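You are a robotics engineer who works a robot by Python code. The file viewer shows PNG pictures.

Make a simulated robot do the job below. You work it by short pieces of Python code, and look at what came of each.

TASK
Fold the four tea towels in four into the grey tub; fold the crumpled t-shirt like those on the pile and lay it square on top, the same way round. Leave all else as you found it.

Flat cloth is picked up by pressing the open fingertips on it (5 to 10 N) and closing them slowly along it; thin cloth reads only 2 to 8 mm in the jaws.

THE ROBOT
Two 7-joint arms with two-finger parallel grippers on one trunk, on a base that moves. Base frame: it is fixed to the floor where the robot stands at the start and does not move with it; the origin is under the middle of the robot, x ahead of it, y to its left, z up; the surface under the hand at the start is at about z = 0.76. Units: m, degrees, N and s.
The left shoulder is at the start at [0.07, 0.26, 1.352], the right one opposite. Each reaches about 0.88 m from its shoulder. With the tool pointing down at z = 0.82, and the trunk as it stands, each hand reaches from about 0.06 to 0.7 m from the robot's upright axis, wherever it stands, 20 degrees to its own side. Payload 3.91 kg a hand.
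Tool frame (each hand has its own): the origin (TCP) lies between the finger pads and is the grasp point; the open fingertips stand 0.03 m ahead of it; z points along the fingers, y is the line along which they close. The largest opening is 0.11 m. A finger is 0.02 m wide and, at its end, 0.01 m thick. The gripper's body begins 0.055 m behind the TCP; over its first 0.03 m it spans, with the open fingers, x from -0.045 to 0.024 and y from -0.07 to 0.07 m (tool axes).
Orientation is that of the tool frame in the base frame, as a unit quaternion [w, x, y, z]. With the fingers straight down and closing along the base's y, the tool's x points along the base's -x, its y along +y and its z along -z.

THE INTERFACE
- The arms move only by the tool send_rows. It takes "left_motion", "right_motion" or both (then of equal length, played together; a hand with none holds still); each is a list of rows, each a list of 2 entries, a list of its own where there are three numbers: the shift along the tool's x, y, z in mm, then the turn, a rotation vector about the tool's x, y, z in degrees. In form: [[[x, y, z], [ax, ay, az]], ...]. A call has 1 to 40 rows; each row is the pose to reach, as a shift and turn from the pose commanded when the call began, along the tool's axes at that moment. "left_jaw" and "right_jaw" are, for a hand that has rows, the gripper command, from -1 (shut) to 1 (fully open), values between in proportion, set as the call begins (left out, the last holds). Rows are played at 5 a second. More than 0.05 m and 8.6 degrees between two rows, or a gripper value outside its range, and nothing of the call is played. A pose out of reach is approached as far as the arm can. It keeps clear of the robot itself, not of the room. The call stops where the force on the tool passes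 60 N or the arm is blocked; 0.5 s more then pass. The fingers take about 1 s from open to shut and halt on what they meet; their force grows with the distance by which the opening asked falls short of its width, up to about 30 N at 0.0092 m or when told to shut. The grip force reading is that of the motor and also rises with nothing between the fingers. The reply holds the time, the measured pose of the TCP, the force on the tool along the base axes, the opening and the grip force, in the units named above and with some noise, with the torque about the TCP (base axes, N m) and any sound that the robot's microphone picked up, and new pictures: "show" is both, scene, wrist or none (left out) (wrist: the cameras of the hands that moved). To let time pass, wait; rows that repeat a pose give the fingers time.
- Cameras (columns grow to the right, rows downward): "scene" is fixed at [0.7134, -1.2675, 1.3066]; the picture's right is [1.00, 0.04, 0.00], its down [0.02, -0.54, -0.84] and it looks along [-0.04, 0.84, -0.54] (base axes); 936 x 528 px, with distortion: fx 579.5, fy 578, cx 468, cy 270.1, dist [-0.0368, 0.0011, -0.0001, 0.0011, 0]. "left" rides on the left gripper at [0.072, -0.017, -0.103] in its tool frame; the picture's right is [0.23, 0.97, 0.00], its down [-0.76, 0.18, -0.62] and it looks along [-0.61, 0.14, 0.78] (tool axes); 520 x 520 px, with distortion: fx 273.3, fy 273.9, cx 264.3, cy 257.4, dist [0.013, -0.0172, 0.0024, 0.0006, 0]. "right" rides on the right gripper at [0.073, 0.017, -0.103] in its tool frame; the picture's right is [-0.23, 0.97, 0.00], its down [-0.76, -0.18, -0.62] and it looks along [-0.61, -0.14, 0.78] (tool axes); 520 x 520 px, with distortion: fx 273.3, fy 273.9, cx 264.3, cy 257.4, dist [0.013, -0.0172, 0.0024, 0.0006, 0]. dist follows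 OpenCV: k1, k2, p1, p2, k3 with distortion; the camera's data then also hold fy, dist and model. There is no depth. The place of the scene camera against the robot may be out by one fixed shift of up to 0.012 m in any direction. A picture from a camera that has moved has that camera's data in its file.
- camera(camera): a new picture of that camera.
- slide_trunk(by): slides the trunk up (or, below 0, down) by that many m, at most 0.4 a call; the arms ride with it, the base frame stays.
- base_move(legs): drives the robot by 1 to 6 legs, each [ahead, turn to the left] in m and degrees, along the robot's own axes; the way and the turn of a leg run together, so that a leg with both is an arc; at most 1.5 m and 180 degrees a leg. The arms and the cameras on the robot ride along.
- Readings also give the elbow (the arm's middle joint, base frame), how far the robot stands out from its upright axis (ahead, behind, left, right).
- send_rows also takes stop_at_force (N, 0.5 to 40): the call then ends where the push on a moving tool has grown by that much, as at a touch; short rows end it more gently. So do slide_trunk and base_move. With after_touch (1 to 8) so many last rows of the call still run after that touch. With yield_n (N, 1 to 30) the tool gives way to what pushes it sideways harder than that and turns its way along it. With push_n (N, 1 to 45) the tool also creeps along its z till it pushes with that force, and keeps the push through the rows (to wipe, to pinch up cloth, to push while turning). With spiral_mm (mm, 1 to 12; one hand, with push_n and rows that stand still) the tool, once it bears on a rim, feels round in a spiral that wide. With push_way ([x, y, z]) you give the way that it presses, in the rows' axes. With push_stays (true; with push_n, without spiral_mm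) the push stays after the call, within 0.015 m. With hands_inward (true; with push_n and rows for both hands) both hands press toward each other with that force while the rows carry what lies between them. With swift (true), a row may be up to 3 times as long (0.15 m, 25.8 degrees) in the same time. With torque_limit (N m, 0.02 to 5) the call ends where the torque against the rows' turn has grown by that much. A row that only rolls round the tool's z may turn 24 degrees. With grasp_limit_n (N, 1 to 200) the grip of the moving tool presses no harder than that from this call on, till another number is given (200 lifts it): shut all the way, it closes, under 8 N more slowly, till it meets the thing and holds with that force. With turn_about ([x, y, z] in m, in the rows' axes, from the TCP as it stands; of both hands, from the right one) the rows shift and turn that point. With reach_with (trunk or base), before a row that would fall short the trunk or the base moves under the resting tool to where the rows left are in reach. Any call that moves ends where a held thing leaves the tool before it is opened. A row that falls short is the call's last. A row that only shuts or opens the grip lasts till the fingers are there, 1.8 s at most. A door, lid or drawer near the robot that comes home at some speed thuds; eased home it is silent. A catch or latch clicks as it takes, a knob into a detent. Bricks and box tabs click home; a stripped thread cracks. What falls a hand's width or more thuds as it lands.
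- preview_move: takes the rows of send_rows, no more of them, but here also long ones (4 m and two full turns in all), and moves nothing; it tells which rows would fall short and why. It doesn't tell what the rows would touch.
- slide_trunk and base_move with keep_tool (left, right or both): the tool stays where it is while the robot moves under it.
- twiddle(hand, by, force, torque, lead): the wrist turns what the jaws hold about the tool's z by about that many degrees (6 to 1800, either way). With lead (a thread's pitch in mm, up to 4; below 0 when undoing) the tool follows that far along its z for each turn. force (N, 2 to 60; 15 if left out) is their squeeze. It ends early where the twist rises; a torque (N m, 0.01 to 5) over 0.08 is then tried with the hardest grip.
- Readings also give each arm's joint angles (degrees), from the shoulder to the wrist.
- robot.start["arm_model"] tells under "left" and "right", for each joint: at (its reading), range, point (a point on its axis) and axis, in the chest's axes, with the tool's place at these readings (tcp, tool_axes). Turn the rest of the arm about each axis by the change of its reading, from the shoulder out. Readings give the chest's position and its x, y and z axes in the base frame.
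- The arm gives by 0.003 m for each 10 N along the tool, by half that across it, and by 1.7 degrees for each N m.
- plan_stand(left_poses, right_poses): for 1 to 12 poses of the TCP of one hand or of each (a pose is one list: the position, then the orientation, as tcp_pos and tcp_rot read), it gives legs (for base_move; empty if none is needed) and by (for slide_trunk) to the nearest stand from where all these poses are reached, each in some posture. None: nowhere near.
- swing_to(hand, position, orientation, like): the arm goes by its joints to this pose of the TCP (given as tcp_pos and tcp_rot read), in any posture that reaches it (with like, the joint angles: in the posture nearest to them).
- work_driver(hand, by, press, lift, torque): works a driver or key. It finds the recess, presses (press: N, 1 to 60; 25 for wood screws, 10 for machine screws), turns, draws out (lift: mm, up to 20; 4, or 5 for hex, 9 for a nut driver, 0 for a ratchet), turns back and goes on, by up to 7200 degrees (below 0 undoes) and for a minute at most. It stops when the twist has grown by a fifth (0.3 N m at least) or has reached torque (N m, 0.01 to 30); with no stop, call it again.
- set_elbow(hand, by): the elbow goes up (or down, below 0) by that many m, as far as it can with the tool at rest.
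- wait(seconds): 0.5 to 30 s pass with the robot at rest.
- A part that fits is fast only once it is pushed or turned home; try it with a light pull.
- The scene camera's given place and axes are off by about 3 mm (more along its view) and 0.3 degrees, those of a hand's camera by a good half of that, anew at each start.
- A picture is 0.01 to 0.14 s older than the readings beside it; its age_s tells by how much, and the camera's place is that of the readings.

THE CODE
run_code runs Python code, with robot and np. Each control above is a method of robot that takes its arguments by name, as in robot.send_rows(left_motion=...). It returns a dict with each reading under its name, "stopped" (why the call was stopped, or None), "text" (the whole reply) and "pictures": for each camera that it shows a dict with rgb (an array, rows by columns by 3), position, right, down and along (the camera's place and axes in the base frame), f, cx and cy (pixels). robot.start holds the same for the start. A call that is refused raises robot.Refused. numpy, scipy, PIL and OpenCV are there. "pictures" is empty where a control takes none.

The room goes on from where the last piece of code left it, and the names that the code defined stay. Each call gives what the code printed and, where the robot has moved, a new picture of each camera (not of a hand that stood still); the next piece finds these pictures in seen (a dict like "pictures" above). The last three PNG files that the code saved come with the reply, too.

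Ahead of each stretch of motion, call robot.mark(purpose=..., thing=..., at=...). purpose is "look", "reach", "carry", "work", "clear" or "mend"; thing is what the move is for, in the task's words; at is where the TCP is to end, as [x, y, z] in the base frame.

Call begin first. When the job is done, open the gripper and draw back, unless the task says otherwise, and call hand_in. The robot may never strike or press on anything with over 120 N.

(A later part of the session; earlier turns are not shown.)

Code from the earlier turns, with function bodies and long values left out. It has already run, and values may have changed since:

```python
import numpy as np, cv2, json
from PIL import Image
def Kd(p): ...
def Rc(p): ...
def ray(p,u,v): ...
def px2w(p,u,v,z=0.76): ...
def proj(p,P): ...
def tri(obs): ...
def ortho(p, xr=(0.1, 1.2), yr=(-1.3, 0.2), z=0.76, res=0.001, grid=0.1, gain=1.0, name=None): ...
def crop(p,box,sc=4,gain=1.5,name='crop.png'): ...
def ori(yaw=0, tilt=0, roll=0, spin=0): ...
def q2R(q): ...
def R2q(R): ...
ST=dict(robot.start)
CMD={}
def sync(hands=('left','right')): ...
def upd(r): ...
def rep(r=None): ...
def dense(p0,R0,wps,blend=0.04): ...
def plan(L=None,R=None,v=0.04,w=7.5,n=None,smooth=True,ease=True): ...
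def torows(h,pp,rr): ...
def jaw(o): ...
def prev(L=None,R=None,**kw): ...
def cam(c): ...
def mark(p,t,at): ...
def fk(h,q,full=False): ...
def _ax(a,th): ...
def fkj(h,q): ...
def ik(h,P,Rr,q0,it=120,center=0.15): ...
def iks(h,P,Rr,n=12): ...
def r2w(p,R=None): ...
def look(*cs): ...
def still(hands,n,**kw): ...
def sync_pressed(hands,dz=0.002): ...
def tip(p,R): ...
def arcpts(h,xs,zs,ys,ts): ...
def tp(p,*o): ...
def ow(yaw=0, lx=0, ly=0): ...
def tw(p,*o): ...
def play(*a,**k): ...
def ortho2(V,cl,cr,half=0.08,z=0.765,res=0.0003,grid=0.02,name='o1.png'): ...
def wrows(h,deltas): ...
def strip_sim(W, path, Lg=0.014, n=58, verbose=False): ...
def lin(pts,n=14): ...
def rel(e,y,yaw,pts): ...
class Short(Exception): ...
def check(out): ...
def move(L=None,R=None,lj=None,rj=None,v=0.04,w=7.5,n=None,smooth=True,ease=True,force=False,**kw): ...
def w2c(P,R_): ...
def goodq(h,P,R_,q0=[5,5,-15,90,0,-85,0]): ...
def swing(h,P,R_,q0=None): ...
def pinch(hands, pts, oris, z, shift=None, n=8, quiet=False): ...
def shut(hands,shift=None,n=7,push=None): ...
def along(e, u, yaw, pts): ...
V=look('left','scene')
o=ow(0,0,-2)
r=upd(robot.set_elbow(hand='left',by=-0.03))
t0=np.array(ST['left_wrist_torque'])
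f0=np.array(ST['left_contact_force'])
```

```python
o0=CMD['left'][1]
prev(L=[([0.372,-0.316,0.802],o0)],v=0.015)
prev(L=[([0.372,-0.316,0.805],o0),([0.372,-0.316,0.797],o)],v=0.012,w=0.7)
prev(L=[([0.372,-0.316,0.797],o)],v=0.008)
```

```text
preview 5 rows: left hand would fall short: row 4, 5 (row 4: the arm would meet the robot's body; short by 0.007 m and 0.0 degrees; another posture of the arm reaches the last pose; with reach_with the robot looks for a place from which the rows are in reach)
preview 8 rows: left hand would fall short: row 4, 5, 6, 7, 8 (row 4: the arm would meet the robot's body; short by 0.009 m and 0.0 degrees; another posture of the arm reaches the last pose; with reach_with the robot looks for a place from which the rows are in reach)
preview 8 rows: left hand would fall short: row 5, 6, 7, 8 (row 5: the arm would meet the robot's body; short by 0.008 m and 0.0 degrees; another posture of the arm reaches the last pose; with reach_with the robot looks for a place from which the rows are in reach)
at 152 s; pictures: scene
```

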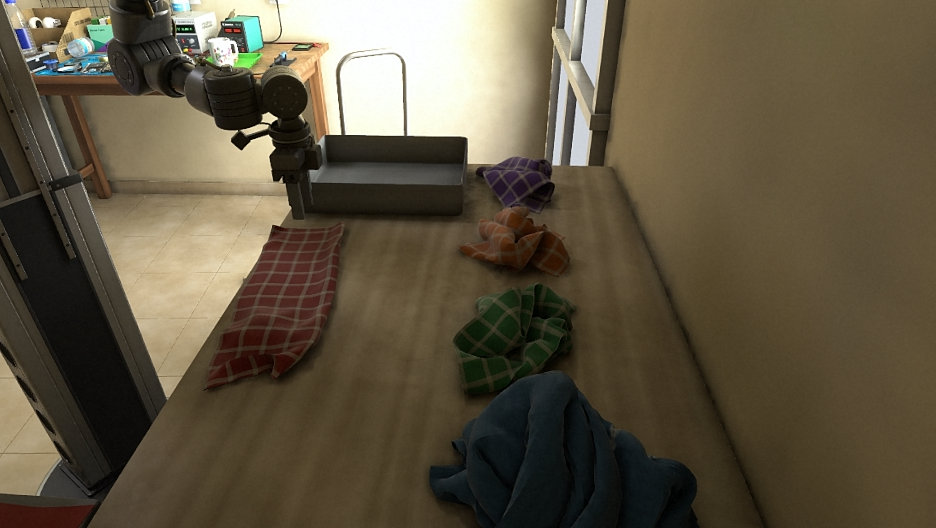

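```python
r=upd(robot.base_move(legs=[[0,24]],keep_tool='left')); sync(); rep(r)
t0=np.array(ST['left_wrist_torque']);f0=np.array(ST['left_contact_force'])
move(L=[([0.372,-0.316,0.802],o)],lj=0.04,quiet=True,v=0.02)
r=pinch(('left',),[(0.372,-0.316)],[o],0.7875); rep(r)
print(np.array(r['left_wrist_torque'])-t0,np.array(r['left_contact_force'])-f0,q2R(r['left_tcp_rot']).as_matrix().round(3))
```

```text
t 156.2 stopped None base [-0.0001, -0.4962, -7.9] chest z 1.4201
  left [ 0.3728 -0.3301  0.844 ] z [-0.    0.01 -1.  ] F [-0.3, 0.2, -0.2] open 0.0443 g 0.0 q [-5.2, 7.4, -26.0, 101.7, 43.2, -95.7, -8.6] el [0.104, -0.212, 1.042]
  right [ 0.2711 -0.7573  0.8539] z [ 0.64 -0.09 -0.76] F [0.3, 0.3, 0.0] open 0.0118 g 0.1 q [-14.7, 30.8, -57.2, 111.0, 48.3, -45.1, -72.1] el [-0.059, -0.923, 1.089]
  pressed {'left': (0.7908, 11.0)}
t 158.1 stopped None base [-0.0001, -0.4962, -7.9] chest z 1.4204
  left [ 0.3717 -0.3162  0.7908] z [ 0.   -0.03 -1.  ] F [-0.4, 1.8, 11.0] open 0.0401 g 0.0 q [-7.8, -5.6, -5.2, 91.9, 35.6, -82.6, -23.0] el [0.08, -0.284, 1.043]
  right [ 0.2701 -0.758   0.8539] z [ 0.64 -0.09 -0.76] F [0.2, 0.3, -0.2] open 0.0118 g 0.0 q [-14.7, 30.8, -57.2, 110.9, 48.2, -45.1, -72.0] el [-0.059, -0.923, 1.089]
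[-0.03  0.08  0.01] [-0.1  1.6 11.2] [[-1.    -0.002  0.004]
 [-0.002  0.999 -0.034]
 [-0.004 -0.034 -0.999]]
at 158 s; pictures: scene, right, left
```

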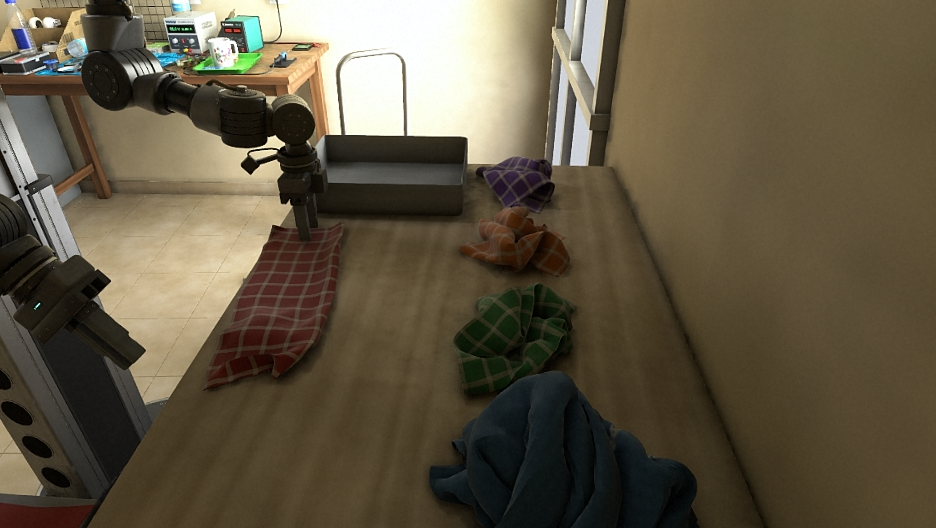

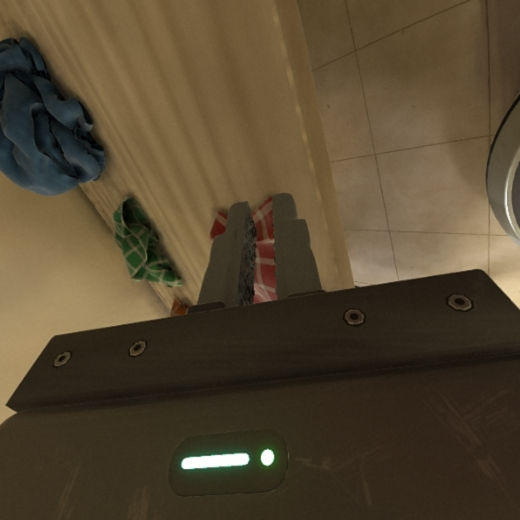

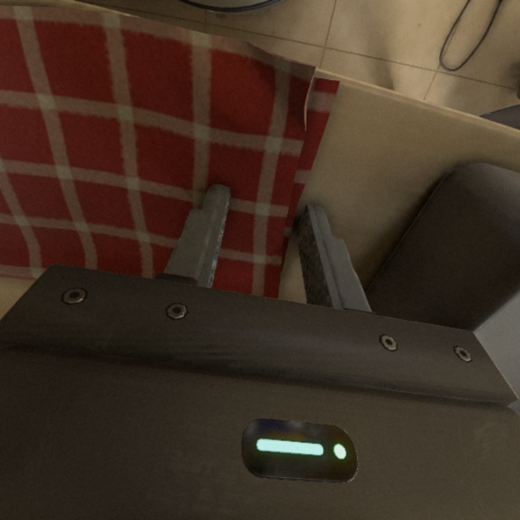

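```python
shut(('left',),shift=[(0,-0.018,0)],n=10)
Va=look('left')
r=move(L=[tw([0.374,-0.345,0.79],0,3,-2),tw([0.38,-0.375,0.84],0,10,-4)],v=0.025)
V=look('left','scene')
Image.fromarray(np.hstack([crop(Va['left'],(160,40,400,300),3,1.6,None),crop(V['left'],(160,40,400,300),3,1.6,None)])).save('c2.png')
crop(V['scene'],(150,140,410,400),4,1.6,'c1.png')
```

```text
shut {'left': (0.0063, 16.8, 11.3)}
t 163.2 stopped None base [-0.0001, -0.4962, -7.9] chest z 1.4202
  left [ 0.3744 -0.373   0.8698] z [ 0.17 -0.07 -0.98] F [0.1, 0.0, 0.2] open 0.0053 g 30.0 q [-7.3, 6.7, -32.1, 108.5, 47.7, -87.8, -7.1] el [0.088, -0.217, 1.042]
  right [ 0.2711 -0.7574  0.854 ] z [ 0.64 -0.09 -0.76] F [0.1, 0.6, 0.0] open 0.0118 g 0.0 q [-14.7, 30.8, -57.2, 111.0, 48.3, -45.1, -72.1] el [-0.059, -0.923, 1.089]
at 163 s; pictures: scene, left, c2.png, c1.png
```

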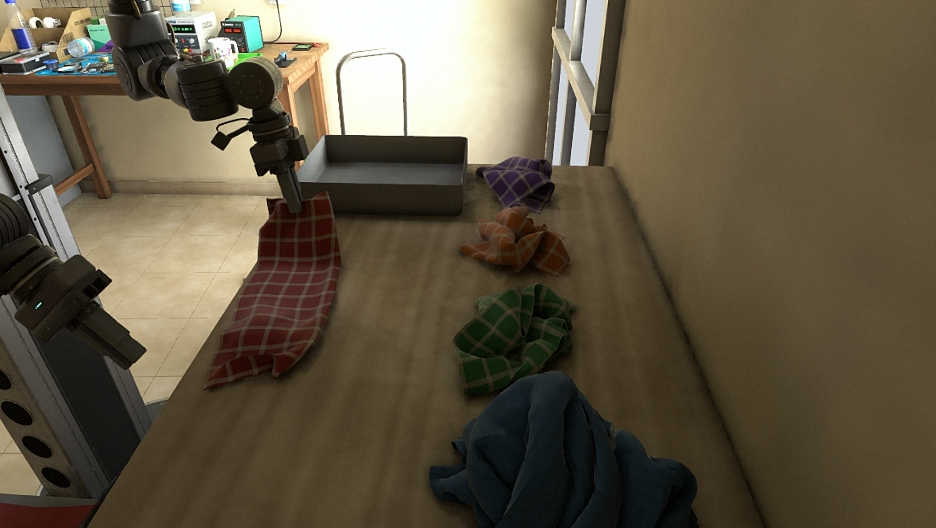

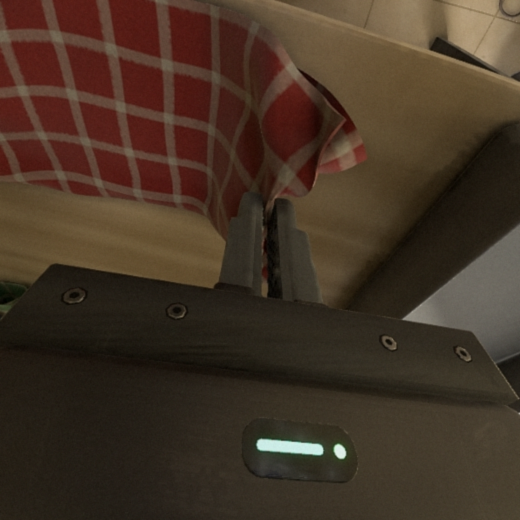

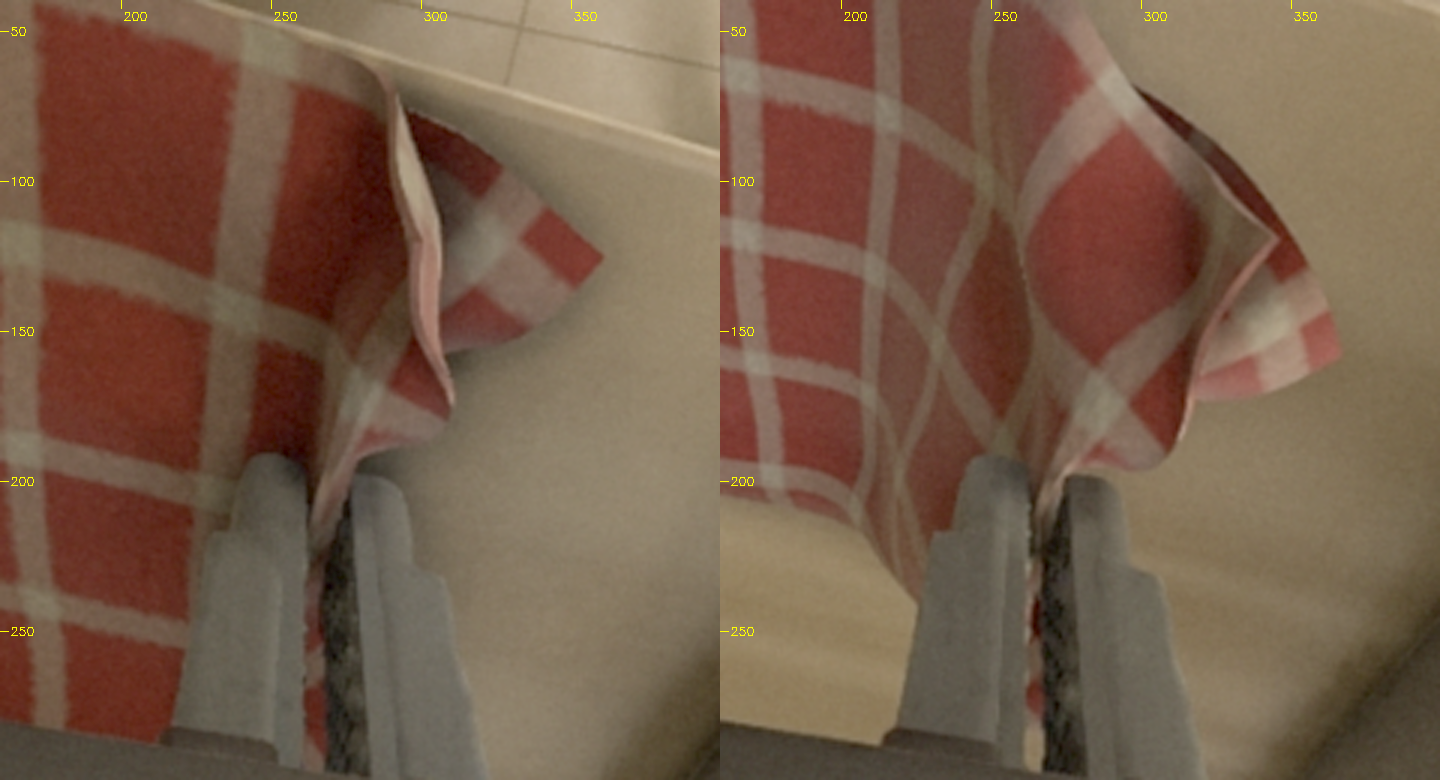

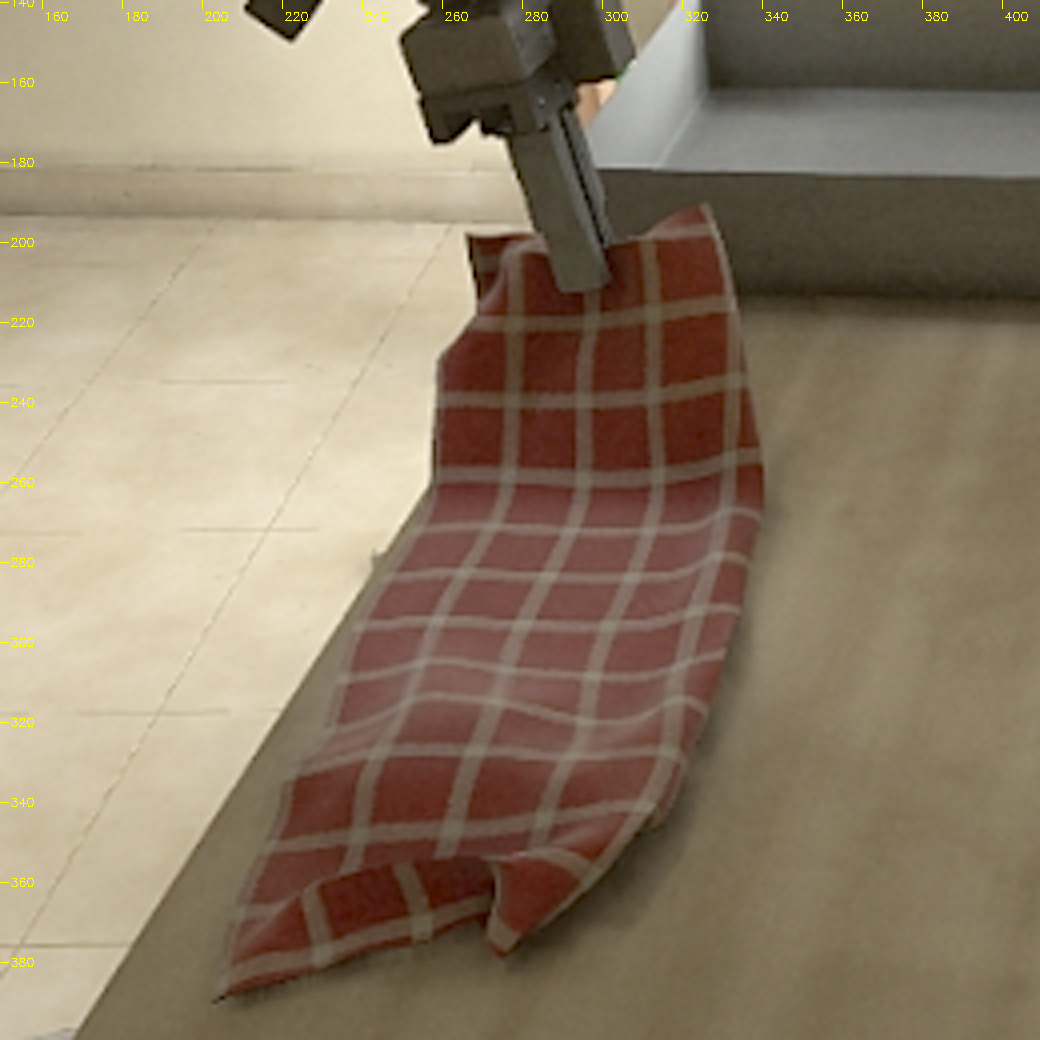

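```python
for P,o_ in [([0.36,-0.1,1.19],ow(-90,0)),([0.36,-0.1,1.19],ow(-90,20)),([0.38,-0.1,1.17],ow(-90,40)),([0.5,-0.4,1.2],ow(0,0,-40)),([0.55,-0.4,1.2],ow(-45,30,-30)),([0.6,-0.1,0.96],ow(-90,10)),([0.6,-0.1,0.96],ow(-90,30))]:
    c,R_=w2c(tip(P,o_),o_); print(P,[(q.round(0),round(m)) for q,m,el in iks('left',c,R_,8)])
for L in ([tw([0.42,-0.45,0.98],0,0,-25),tw([0.48,-0.47,1.12],-10,5,-40),tw([0.52,-0.45,1.21],-20,15,-45)],
          [tw([0.45,-0.45,0.98],-20,10,-20),tw([0.54,-0.45,1.12],-45,28,-28),tw([0.60,-0.42,1.21],-60,45,-25)],
          [tw([0.45,-0.43,0.98],-30,12,-15),tw([0.54,-0.40,1.12],-65,35,-15),tw([0.60,-0.36,1.21],-90,55,0)]):
    prev(L=L)
```

```text
[0.36, -0.1, 1.19] [(array([-15., 124.,   1., 142., -54.,   8.,  67.]), 2), (array([122.,  -4., 108., 142.,  56.,   8.,  52.]), 2)]
[0.36, -0.1, 1.19] []
[0.38, -0.1, 1.17] []
[0.5, -0.4, 1.2] [(array([ 81.,  53., -75., 119., -61.,  10., 167.]), 5)]
[0.55, -0.4, 1.2] [(array([ 90.,  49., -88., 131., -59., -27., 127.]), 13), (array([-58., 142.,  40., 131., -21., -27., 128.]), 5), (array([125., -20., 145., 131.,  70., -27., 130.]), 2)]
[0.6, -0.1, 0.96] [(array([ 83.,  -4., 116.,  83.,  60., -13., 109.]), 19), (array([ 64.,  56., -82.,  81., -65., -17.,  28.]), 19), (array([  26.,    5.,   40.,   87.,  -34., -104.,  -88.]), 11)]
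[0.6, -0.1, 0.96] [(array([ 53.,  66., -81.,  98., -37., -33.,  23.]), 46), (array([ 20.,  56., -27.,  97., -55., -42.,   7.]), 29), (array([ 21.,  -1.,  52.,  97., -54., -85., -81.]), 22)]
preview 12 rows: left hand would fall short: row 3, 4, 5, 6, 7, 8, 9, 10, 11, 12 (row 3: the arm would meet the robot's body; short by 0.01 m and 1.0 degrees; another posture of the arm reaches the last pose; with reach_with the robot looks for a place from which the rows are in reach)
preview 14 rows: left hand would fall short: row 4, 5, 6, 7, 8, 9, 10, 11, 12, 13, 14 (row 4: the arm would meet the robot's body; short by 0.02 m and 3.0 degrees; another posture of the arm reaches the last pose; with reach_with the robot looks for a place from which the rows are in reach)
preview 17 rows: left hand would fall short: row 4, 5, 6, 7, 8, 9, 10, 11, 12, 13, 14, 15, 16, 17 (row 4: the arm would meet the robot's body; short by 0.027 m and 6.0 degrees; another posture of the arm reaches the last pose; with reach_with the robot looks for a place from which the rows are in reach)
at 163 s; pictures: scene
```

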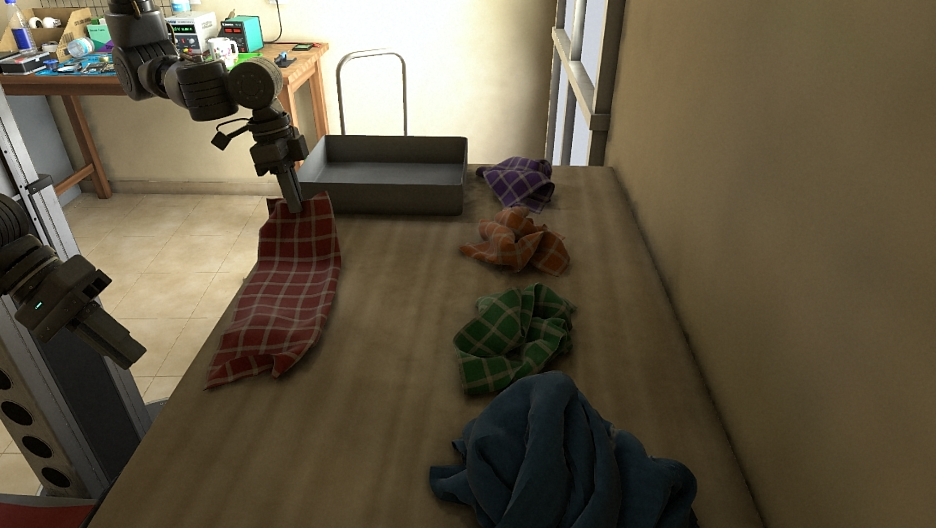

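```python
import time
def ok(L=None,R=None,**kw):
    t=check(plan(L,R,**kw)); return 'every row is in reach' in t,t
t0=time.time()
for a in ([0.43,-0.39,0.90],[0.46,-0.36,0.90]):
  for y1,l1 in ((-30,25),(-50,25),(-50,12),(-20,35)):
    L=[tw(a,y1,l1,0),tw([0.52,-0.39,1.05],-78,42,0),tw([0.60,-0.38,1.22],-90,58,0)]
    print(a,y1,l1,ok(L=L)[1][:130])
print(time.time()-t0)
```

```text
[0.43, -0.39, 0.9] -30 25 left hand would fall short: row 15, 16, 17, 18 (row 15: the arm would meet the robot's body; short by 0.033 m and 4.0 degrees; ano
[0.43, -0.39, 0.9] -50 25 left hand would fall short: row 14, 15, 16, 17, 18 (row 14: the arm would meet the robot's body; short by 0.009 m and 1.0 degrees;
[0.43, -0.39, 0.9] -50 12 left hand would fall short: row 16, 17, 18, 19 (row 16: the arm would meet the robot's body; short by 0.04 m and 5.0 degrees; anot
[0.43, -0.39, 0.9] -20 35 left hand would fall short: row 16, 17, 18, 19 (row 16: the arm would meet the robot's body; short by 0.038 m and 4.0 degrees; ano
[0.46, -0.36, 0.9] -30 25 left hand would fall short: row 15, 16, 17, 18 (row 15: the arm would meet the robot's body; short by 0.039 m and 4.0 degrees; ano
[0.46, -0.36, 0.9] -50 25 left hand would fall short: row 14, 15, 16, 17, 18 (row 14: the arm would meet the robot's body; short by 0.015 m and 2.0 degrees;
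[0.46, -0.36, 0.9] -50 12 left hand would fall short: row 15, 16, 17, 18, 19 (row 15: the arm would meet the robot's body; short by 0.009 m and 1.0 degrees;
[0.46, -0.36, 0.9] -20 35 left hand would fall short: row 15, 16, 17, 18, 19 (row 15: the arm would meet the robot's body; short by 0.008 m and 1.0 degrees;
1.39982271194458
at 163 s; pictures: scene
```

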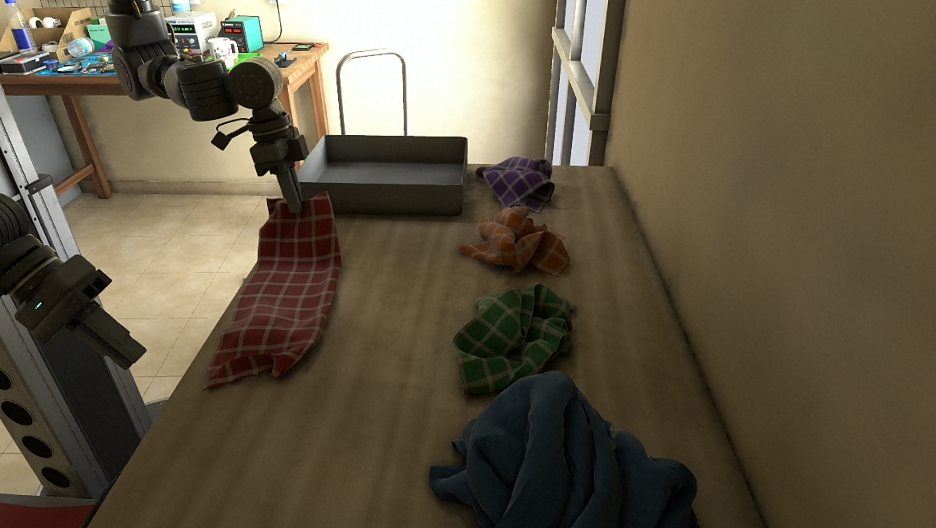

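```python
for x,z,l in ((0.60,1.21,75),(0.62,1.21,65),(0.64,1.21,55),(0.64,1.21,70),(0.60,1.21,40),(0.66,1.21,60)):
    L=[tw([0.45,-0.39,0.90],-40,22,0),tw([x-0.06,-0.40,1.05],-78,l*0.72,0),tw([x,-0.40,z],-90,l,0)]
    print(x,z,l,ok(L=L)[1][:130])
```

```text
0.6 1.21 75 every row is in reach
0.62 1.21 65 every row is in reach
0.64 1.21 55 every row is in reach
0.64 1.21 70 every row is in reach
0.6 1.21 40 left hand would fall short: row 11, 12, 13, 14, 15, 16, 17 (row 11: the arm would meet the robot's body; short by 0.037 m and 7.0 
0.66 1.21 60 every row is in reach
at 163 s; pictures: scene
```

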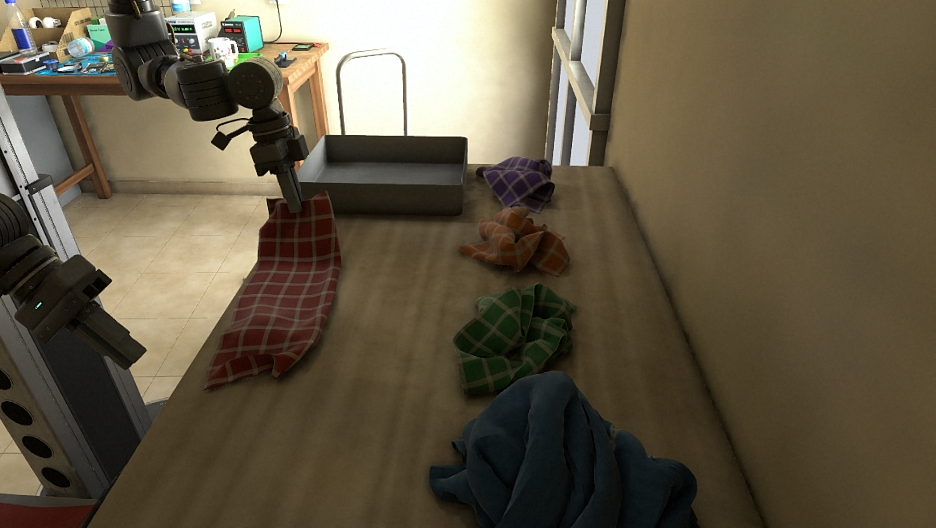

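```python
mark('carry','red tea towel',[0.6,-0.45,1.22])
L=[tw([0.45,-0.41,0.90],-40,22,0),tw([0.56,-0.45,1.05],-78,46,0),tw([0.62,-0.45,1.21],-90,64,0)]
r=move(L=L,v=0.035,hold=3)
V=look('left','scene','right')
crop(V['scene'],(270,0,530,340),3,1.6,'c1.png')
```

```text
Traceback (most recent call last):
  File "code72", line 4, in <module>
    r=move(L=L,v=0.035,hold=3)
  File "code49", line 13, in move
    if 'every row is in reach' not in t: raise Short(t)
                                         ^^^^^^^^^^^^^^
Short: left hand would fall short: row 17, 18 (row 17: the arm would meet the robot's body; short by 0.005 m and 1.0 degrees; the last pose is in reach with the trunk moved by -0.15 m; with reach_with the robot looks for a place from which the rows are in reach)
at 163 s; pictures: scene
```

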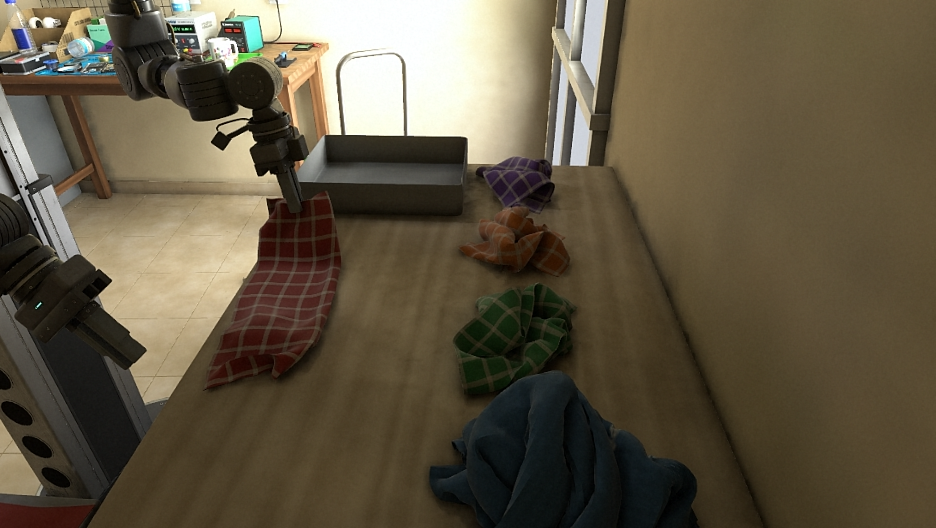

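```python
L=[tw([0.45,-0.39,0.90],-40,22,0),tw([0.56,-0.40,1.05],-78,50,0),tw([0.615,-0.40,1.21],-90,72,0)]
r=move(L=L,v=0.035,hold=3)
V=look('left','scene','right')
crop(V['scene'],(270,0,530,340),3,1.6,'c1.png')
```

```text
t 167.5 stopped None base [-0.0001, -0.4962, -7.9] chest z 1.4199
  left [ 0.5852 -0.3999  1.2189] z [ 0.95  0.   -0.31] F [1.1, -1.0, 0.5] open 0.0046 g 30.1 q [77.1, 35.4, -102.3, 127.7, -3.8, -99.6, 16.6] el [0.446, -0.099, 1.341]
  right [ 0.2711 -0.7574  0.8539] z [ 0.64 -0.09 -0.76] F [0.2, 0.3, 0.0] open 0.0118 g 0.1 q [-14.7, 30.8, -57.2, 111.0, 48.3, -45.2, -72.1] el [-0.059, -0.923, 1.089]
at 168 s; pictures: scene, left, c1.png
```

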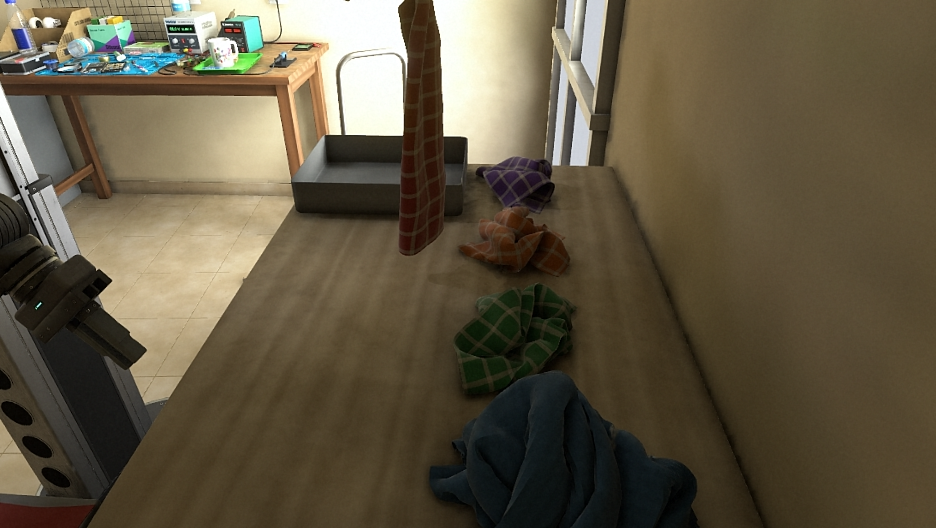

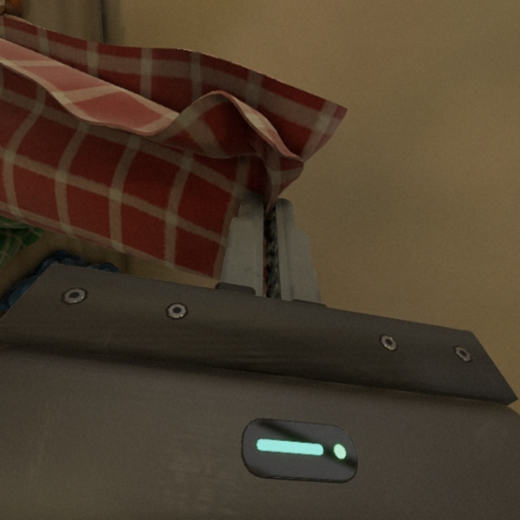

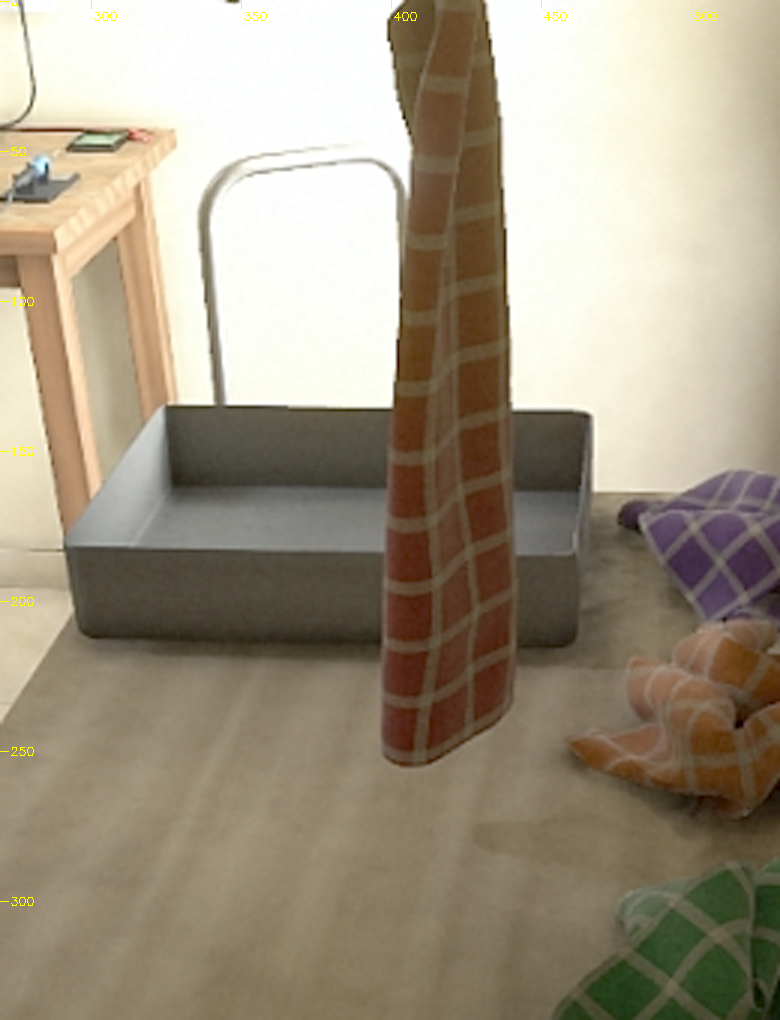

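```python
yT=-0.10
A1=[tw([0.615,-0.33,1.255],-90,74),tw([0.61,-0.2,1.26],-90,72),tw([0.61,yT,1.255],-90,70),tw([0.61,yT,1.18],-90,62)]
A2=[tw([0.585,yT,1.14],-90,56),tw([0.47,yT,1.035],-90,40),tw([0.352,yT,0.925],-90,24)]
A3=[tw([0.425,yT,0.898],-90,10),tw([0.555,yT,0.785],-90,-10)]
print(ok(L=A1)[1]);print(ok(L=A1+A2)[1]);print(ok(L=A1+A2+A3)[1])
```

```text
every row is in reach
every row is in reach
every row is in reach
at 171 s; pictures: scene
```

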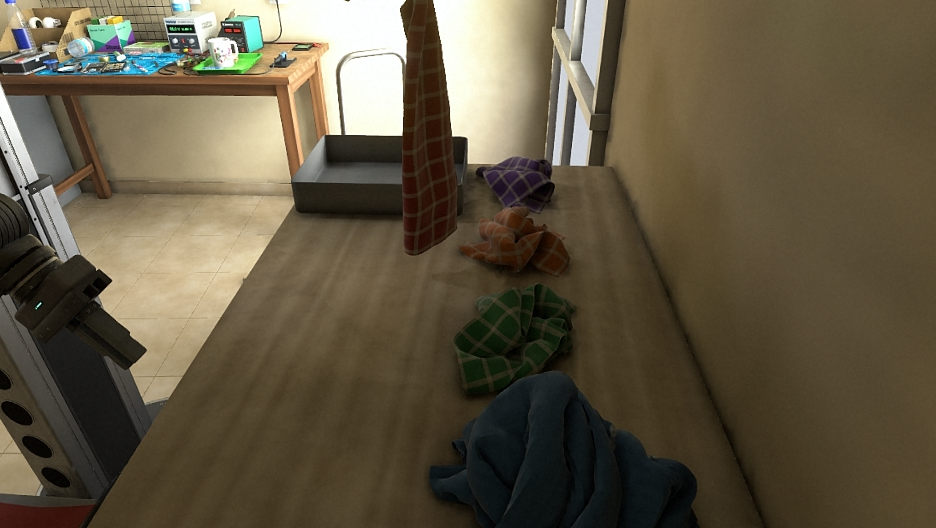

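```python
mark('carry','red tea towel',[0.56,yT,0.815])
A1=[tw([0.61,-0.33,1.255],-90,74),tw([0.595,-0.2,1.265],-90,72),tw([0.59,yT,1.255],-90,70),tw([0.59,yT,1.19],-90,63)]
r=move(L=A1,v=0.03,hold=3)
V=look('left','scene')
crop(V['scene'],(270,0,530,240),4,1.6,'c1.png')
```

```text
t 174.8 stopped None base [-0.0001, -0.4962, -7.9] chest z 1.4202
  left [ 0.5622 -0.1002  1.2034] z [ 0.89 -0.   -0.45] F [1.0, -0.9, 0.7] open 0.0046 g 30.0 q [53.1, 87.3, -78.5, 130.8, -2.6, -50.5, 4.6] el [0.2, 0.119, 1.396]
  right [ 0.271  -0.7572  0.8539] z [ 0.64 -0.09 -0.76] F [0.0, 0.3, -0.1] open 0.0118 g 0.1 q [-14.7, 30.8, -57.2, 111.0, 48.3, -45.1, -72.1] el [-0.059, -0.923, 1.089]
at 175 s; pictures: scene, left, c1.png
```

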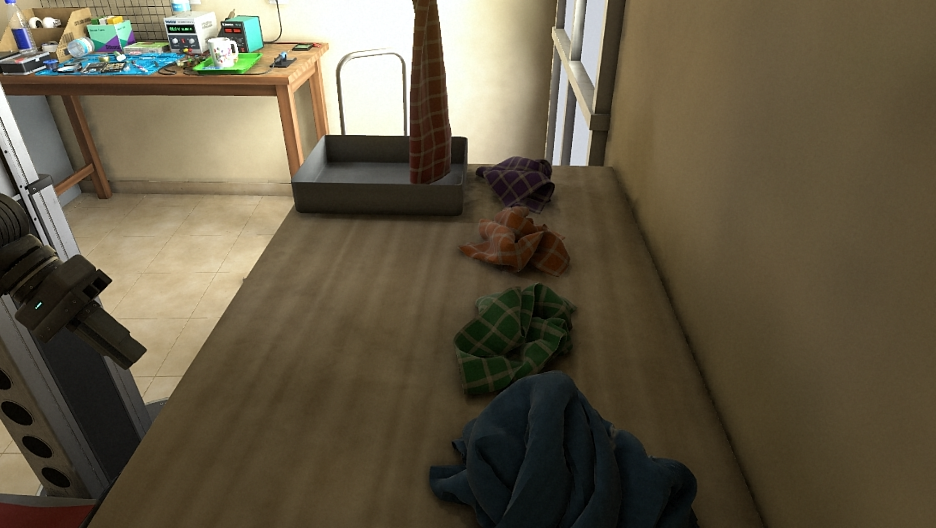

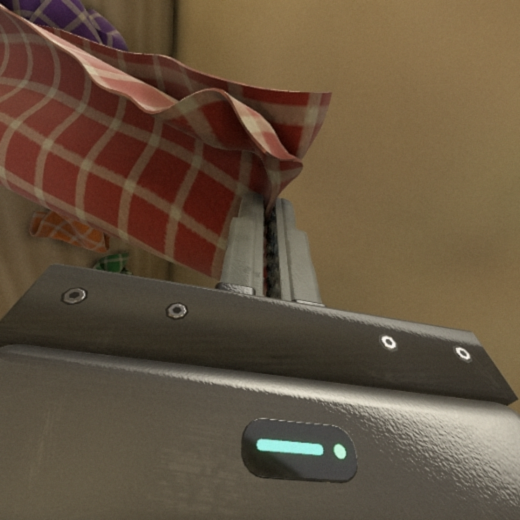

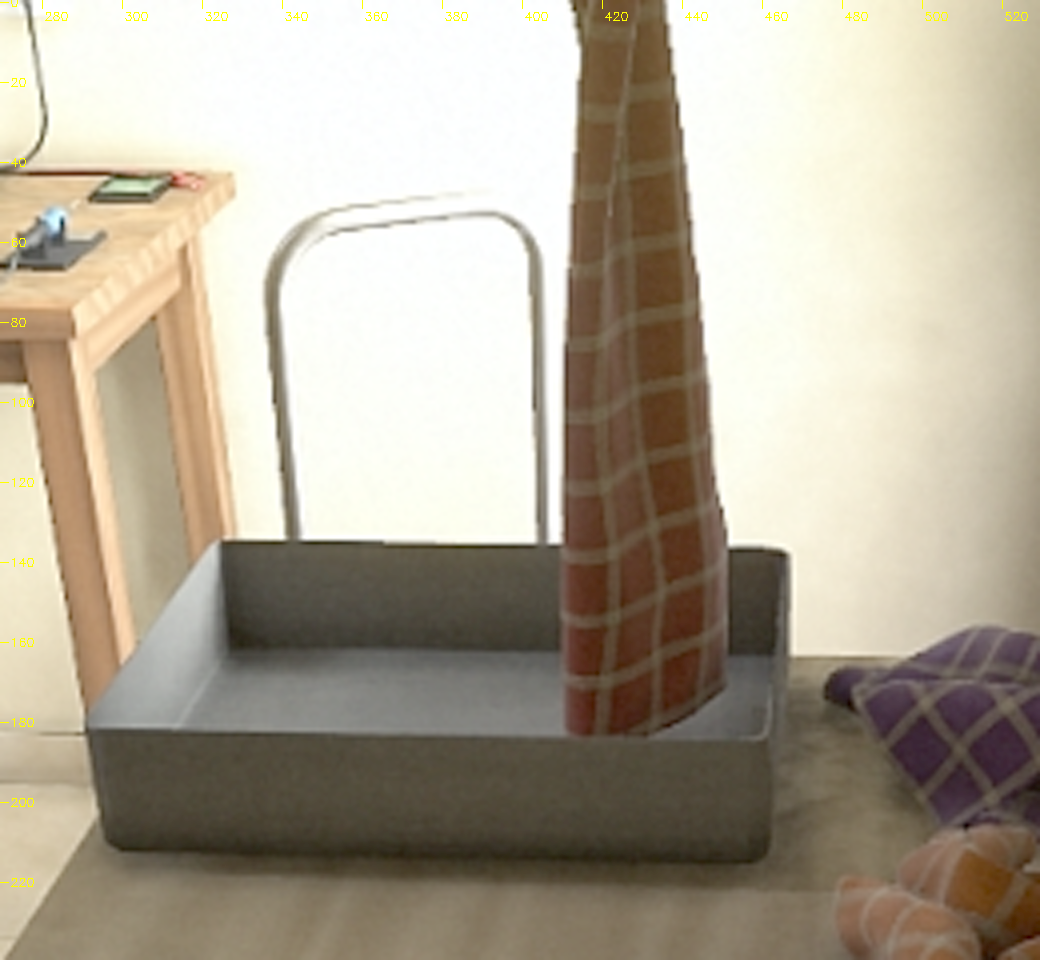

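```python
mark('work','red tea towel',[0.56,yT,0.815])
A2=[tw([0.602,yT,1.168],-90,61),tw([0.555,yT,1.128],-90,55),tw([0.46,yT,1.035],-90,40)]
r=move(L=A2,v=0.025,hold=1)
V=look('left','scene')
crop(V['scene'],(270,0,530,240),4,1.6,'c1.png')
```

```text
t 177.5 stopped None base [-0.0001, -0.4962, -7.9] chest z 1.4202
  left [ 0.4399 -0.0995  1.0577] z [ 0.64 -0.   -0.77] F [0.7, -0.5, 0.5] open 0.0044 g 30.1 q [39.4, 87.1, -87.0, 132.9, -4.2, -50.8, 8.9] el [0.19, 0.121, 1.383]
  right [ 0.2711 -0.7572  0.854 ] z [ 0.64 -0.09 -0.76] F [0.2, 0.2, -0.2] open 0.0118 g 0.1 q [-14.7, 30.8, -57.2, 111.0, 48.3, -45.1, -72.1] el [-0.059, -0.923, 1.089]
at 178 s; pictures: scene, left, c1.png
```

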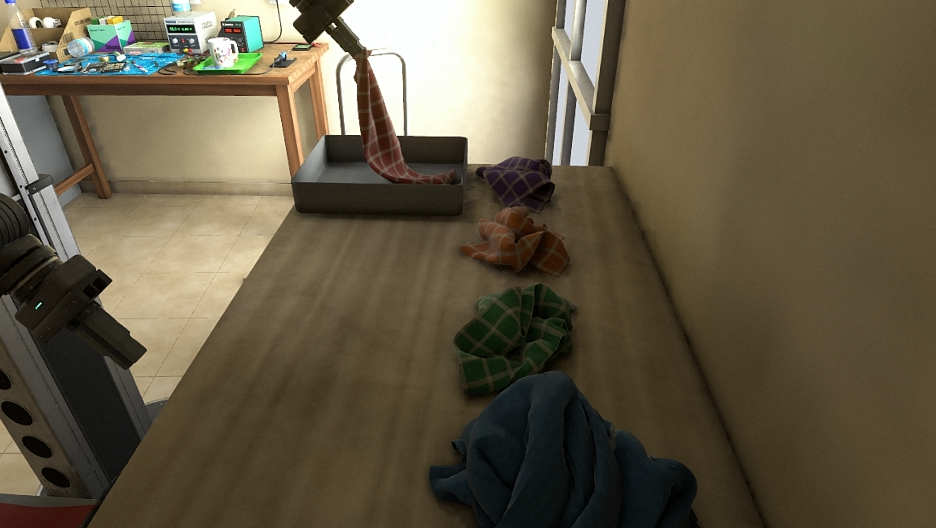

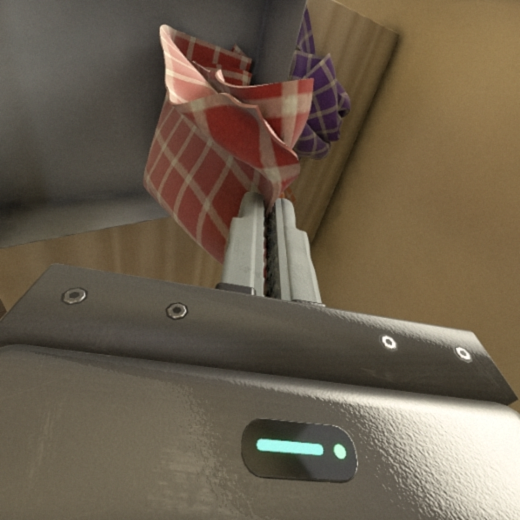

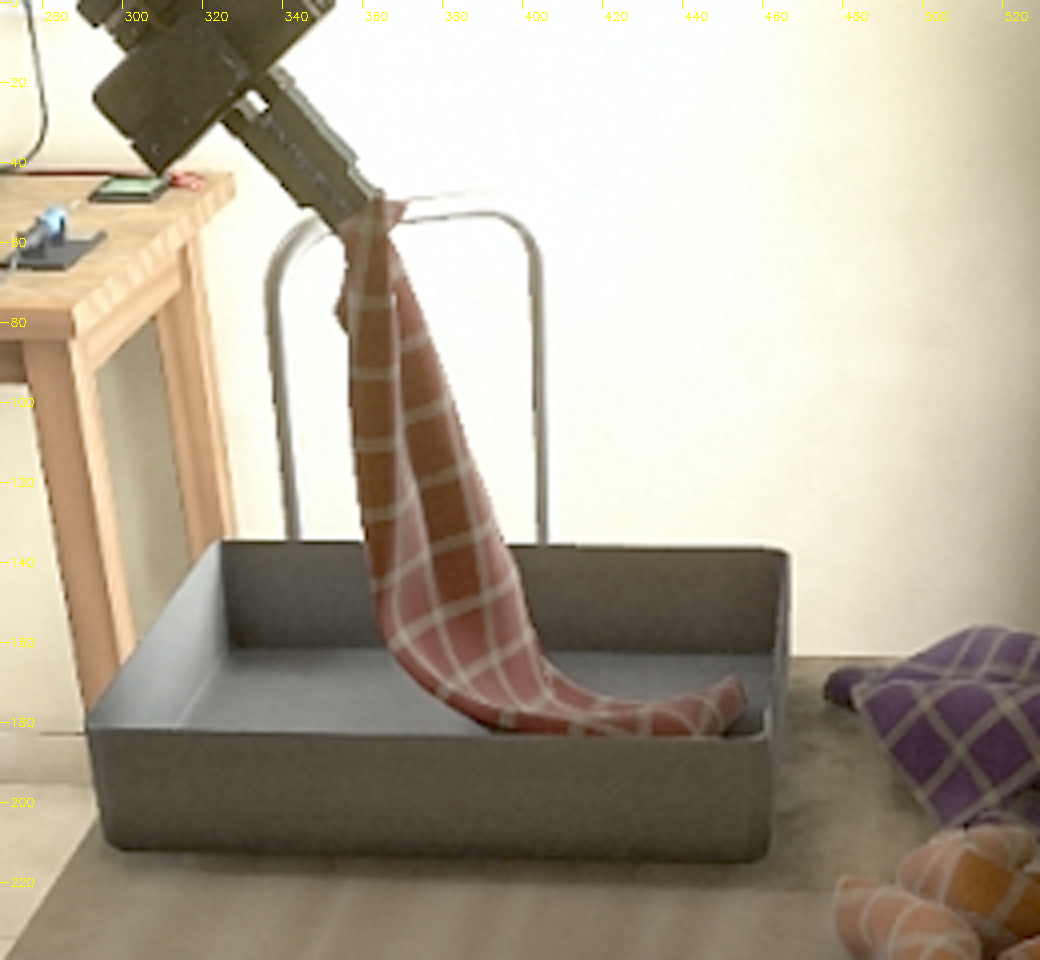

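```python
r=move(L=[tw([0.41,yT,0.982],-90,30),tw([0.362,yT,0.925],-90,20)],v=0.025,hold=1)
V=look('left','scene')
crop(V['scene'],(270,60,530,240),4,1.6,'c1.png')
ortho(V['left'],xr=(0.3,0.7),yr=(-0.28,0.08),z=0.767,res=0.0005,grid=0.05,gain=1.5,name='o1.png')
```

```text
t 180.4 stopped None base [-0.0001, -0.4962, -7.9] chest z 1.4212
  left [ 0.3513 -0.0997  0.9532] z [ 0.34 -0.   -0.94] F [0.4, -0.3, 0.4] open 0.0042 g 29.7 q [39.3, 80.4, -97.3, 126.1, -18.0, -46.6, 21.4] el [0.212, 0.109, 1.347]
  right [ 0.2711 -0.7572  0.854 ] z [ 0.64 -0.09 -0.76] F [0.3, 0.3, -0.1] open 0.0118 g 0.1 q [-14.7, 30.8, -57.2, 110.7, 48.1, -45.0, -71.8] el [-0.059, -0.923, 1.09]
at 180 s; pictures: scene, left, c1.png, o1.png
```

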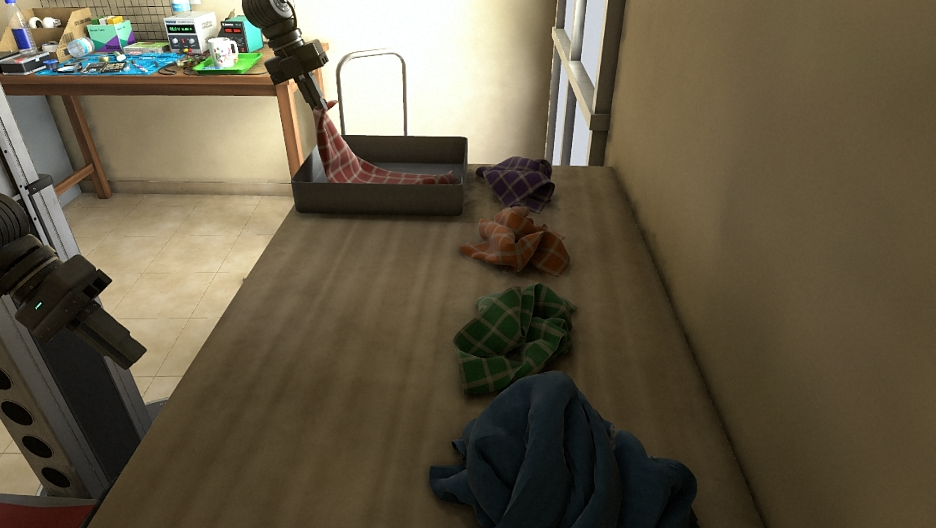

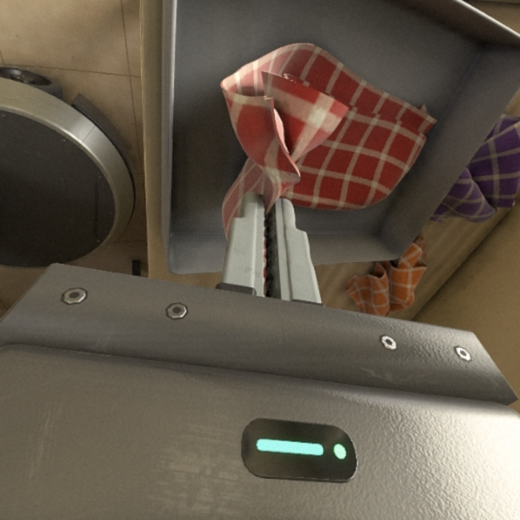

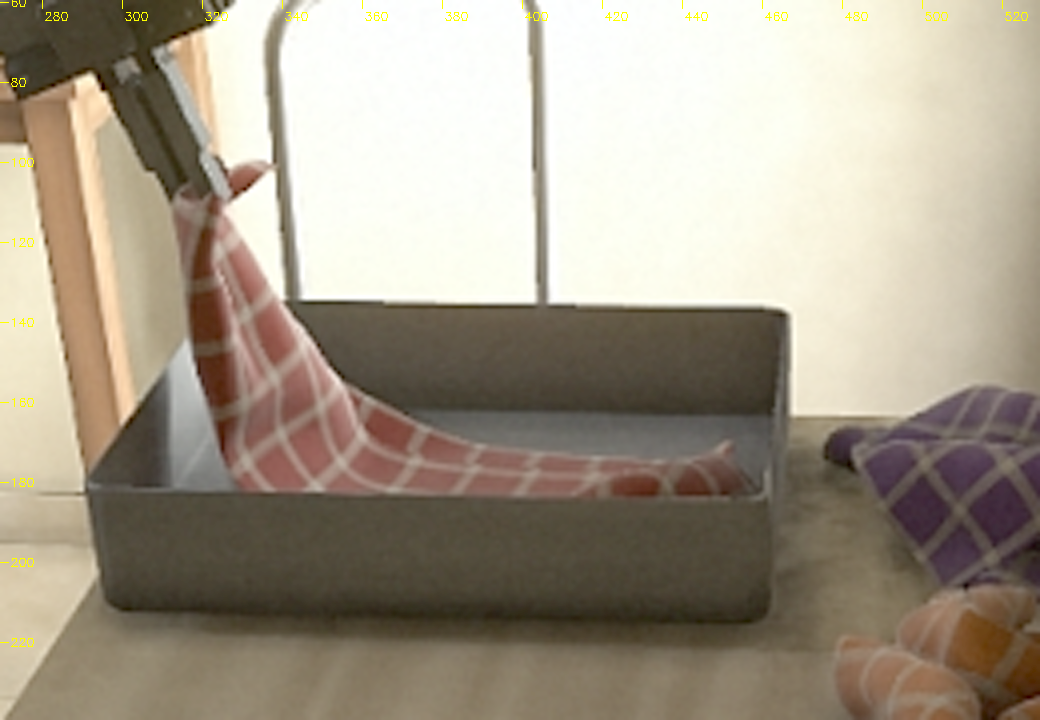

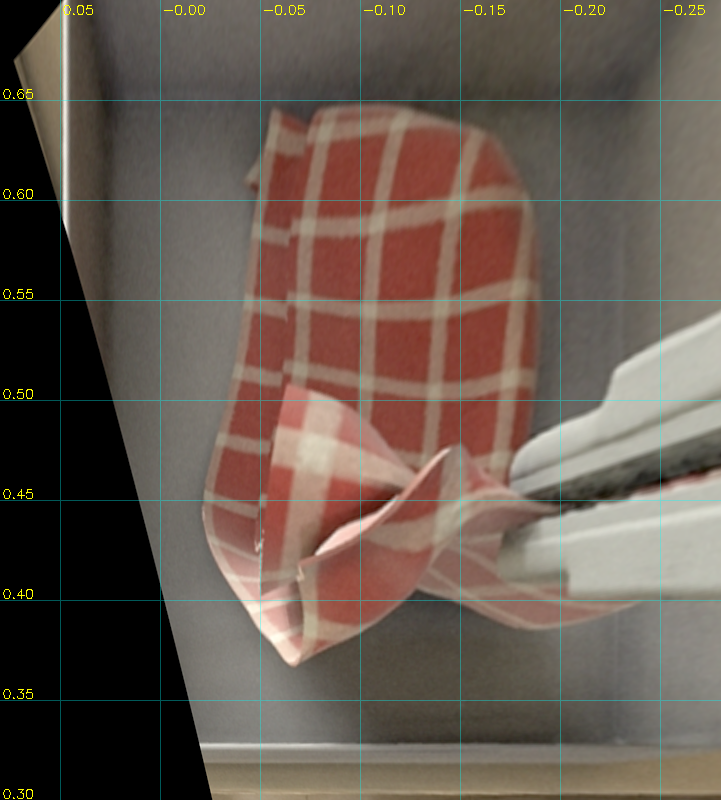

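```python
crop(V['left'],(330,70,470,230),7,1.6,'c1.png')
crop(V['scene'],(400,155,475,195),12,1.6,'c2.png')
```

```text
at 180 s; pictures: c1.png, c2.png
```

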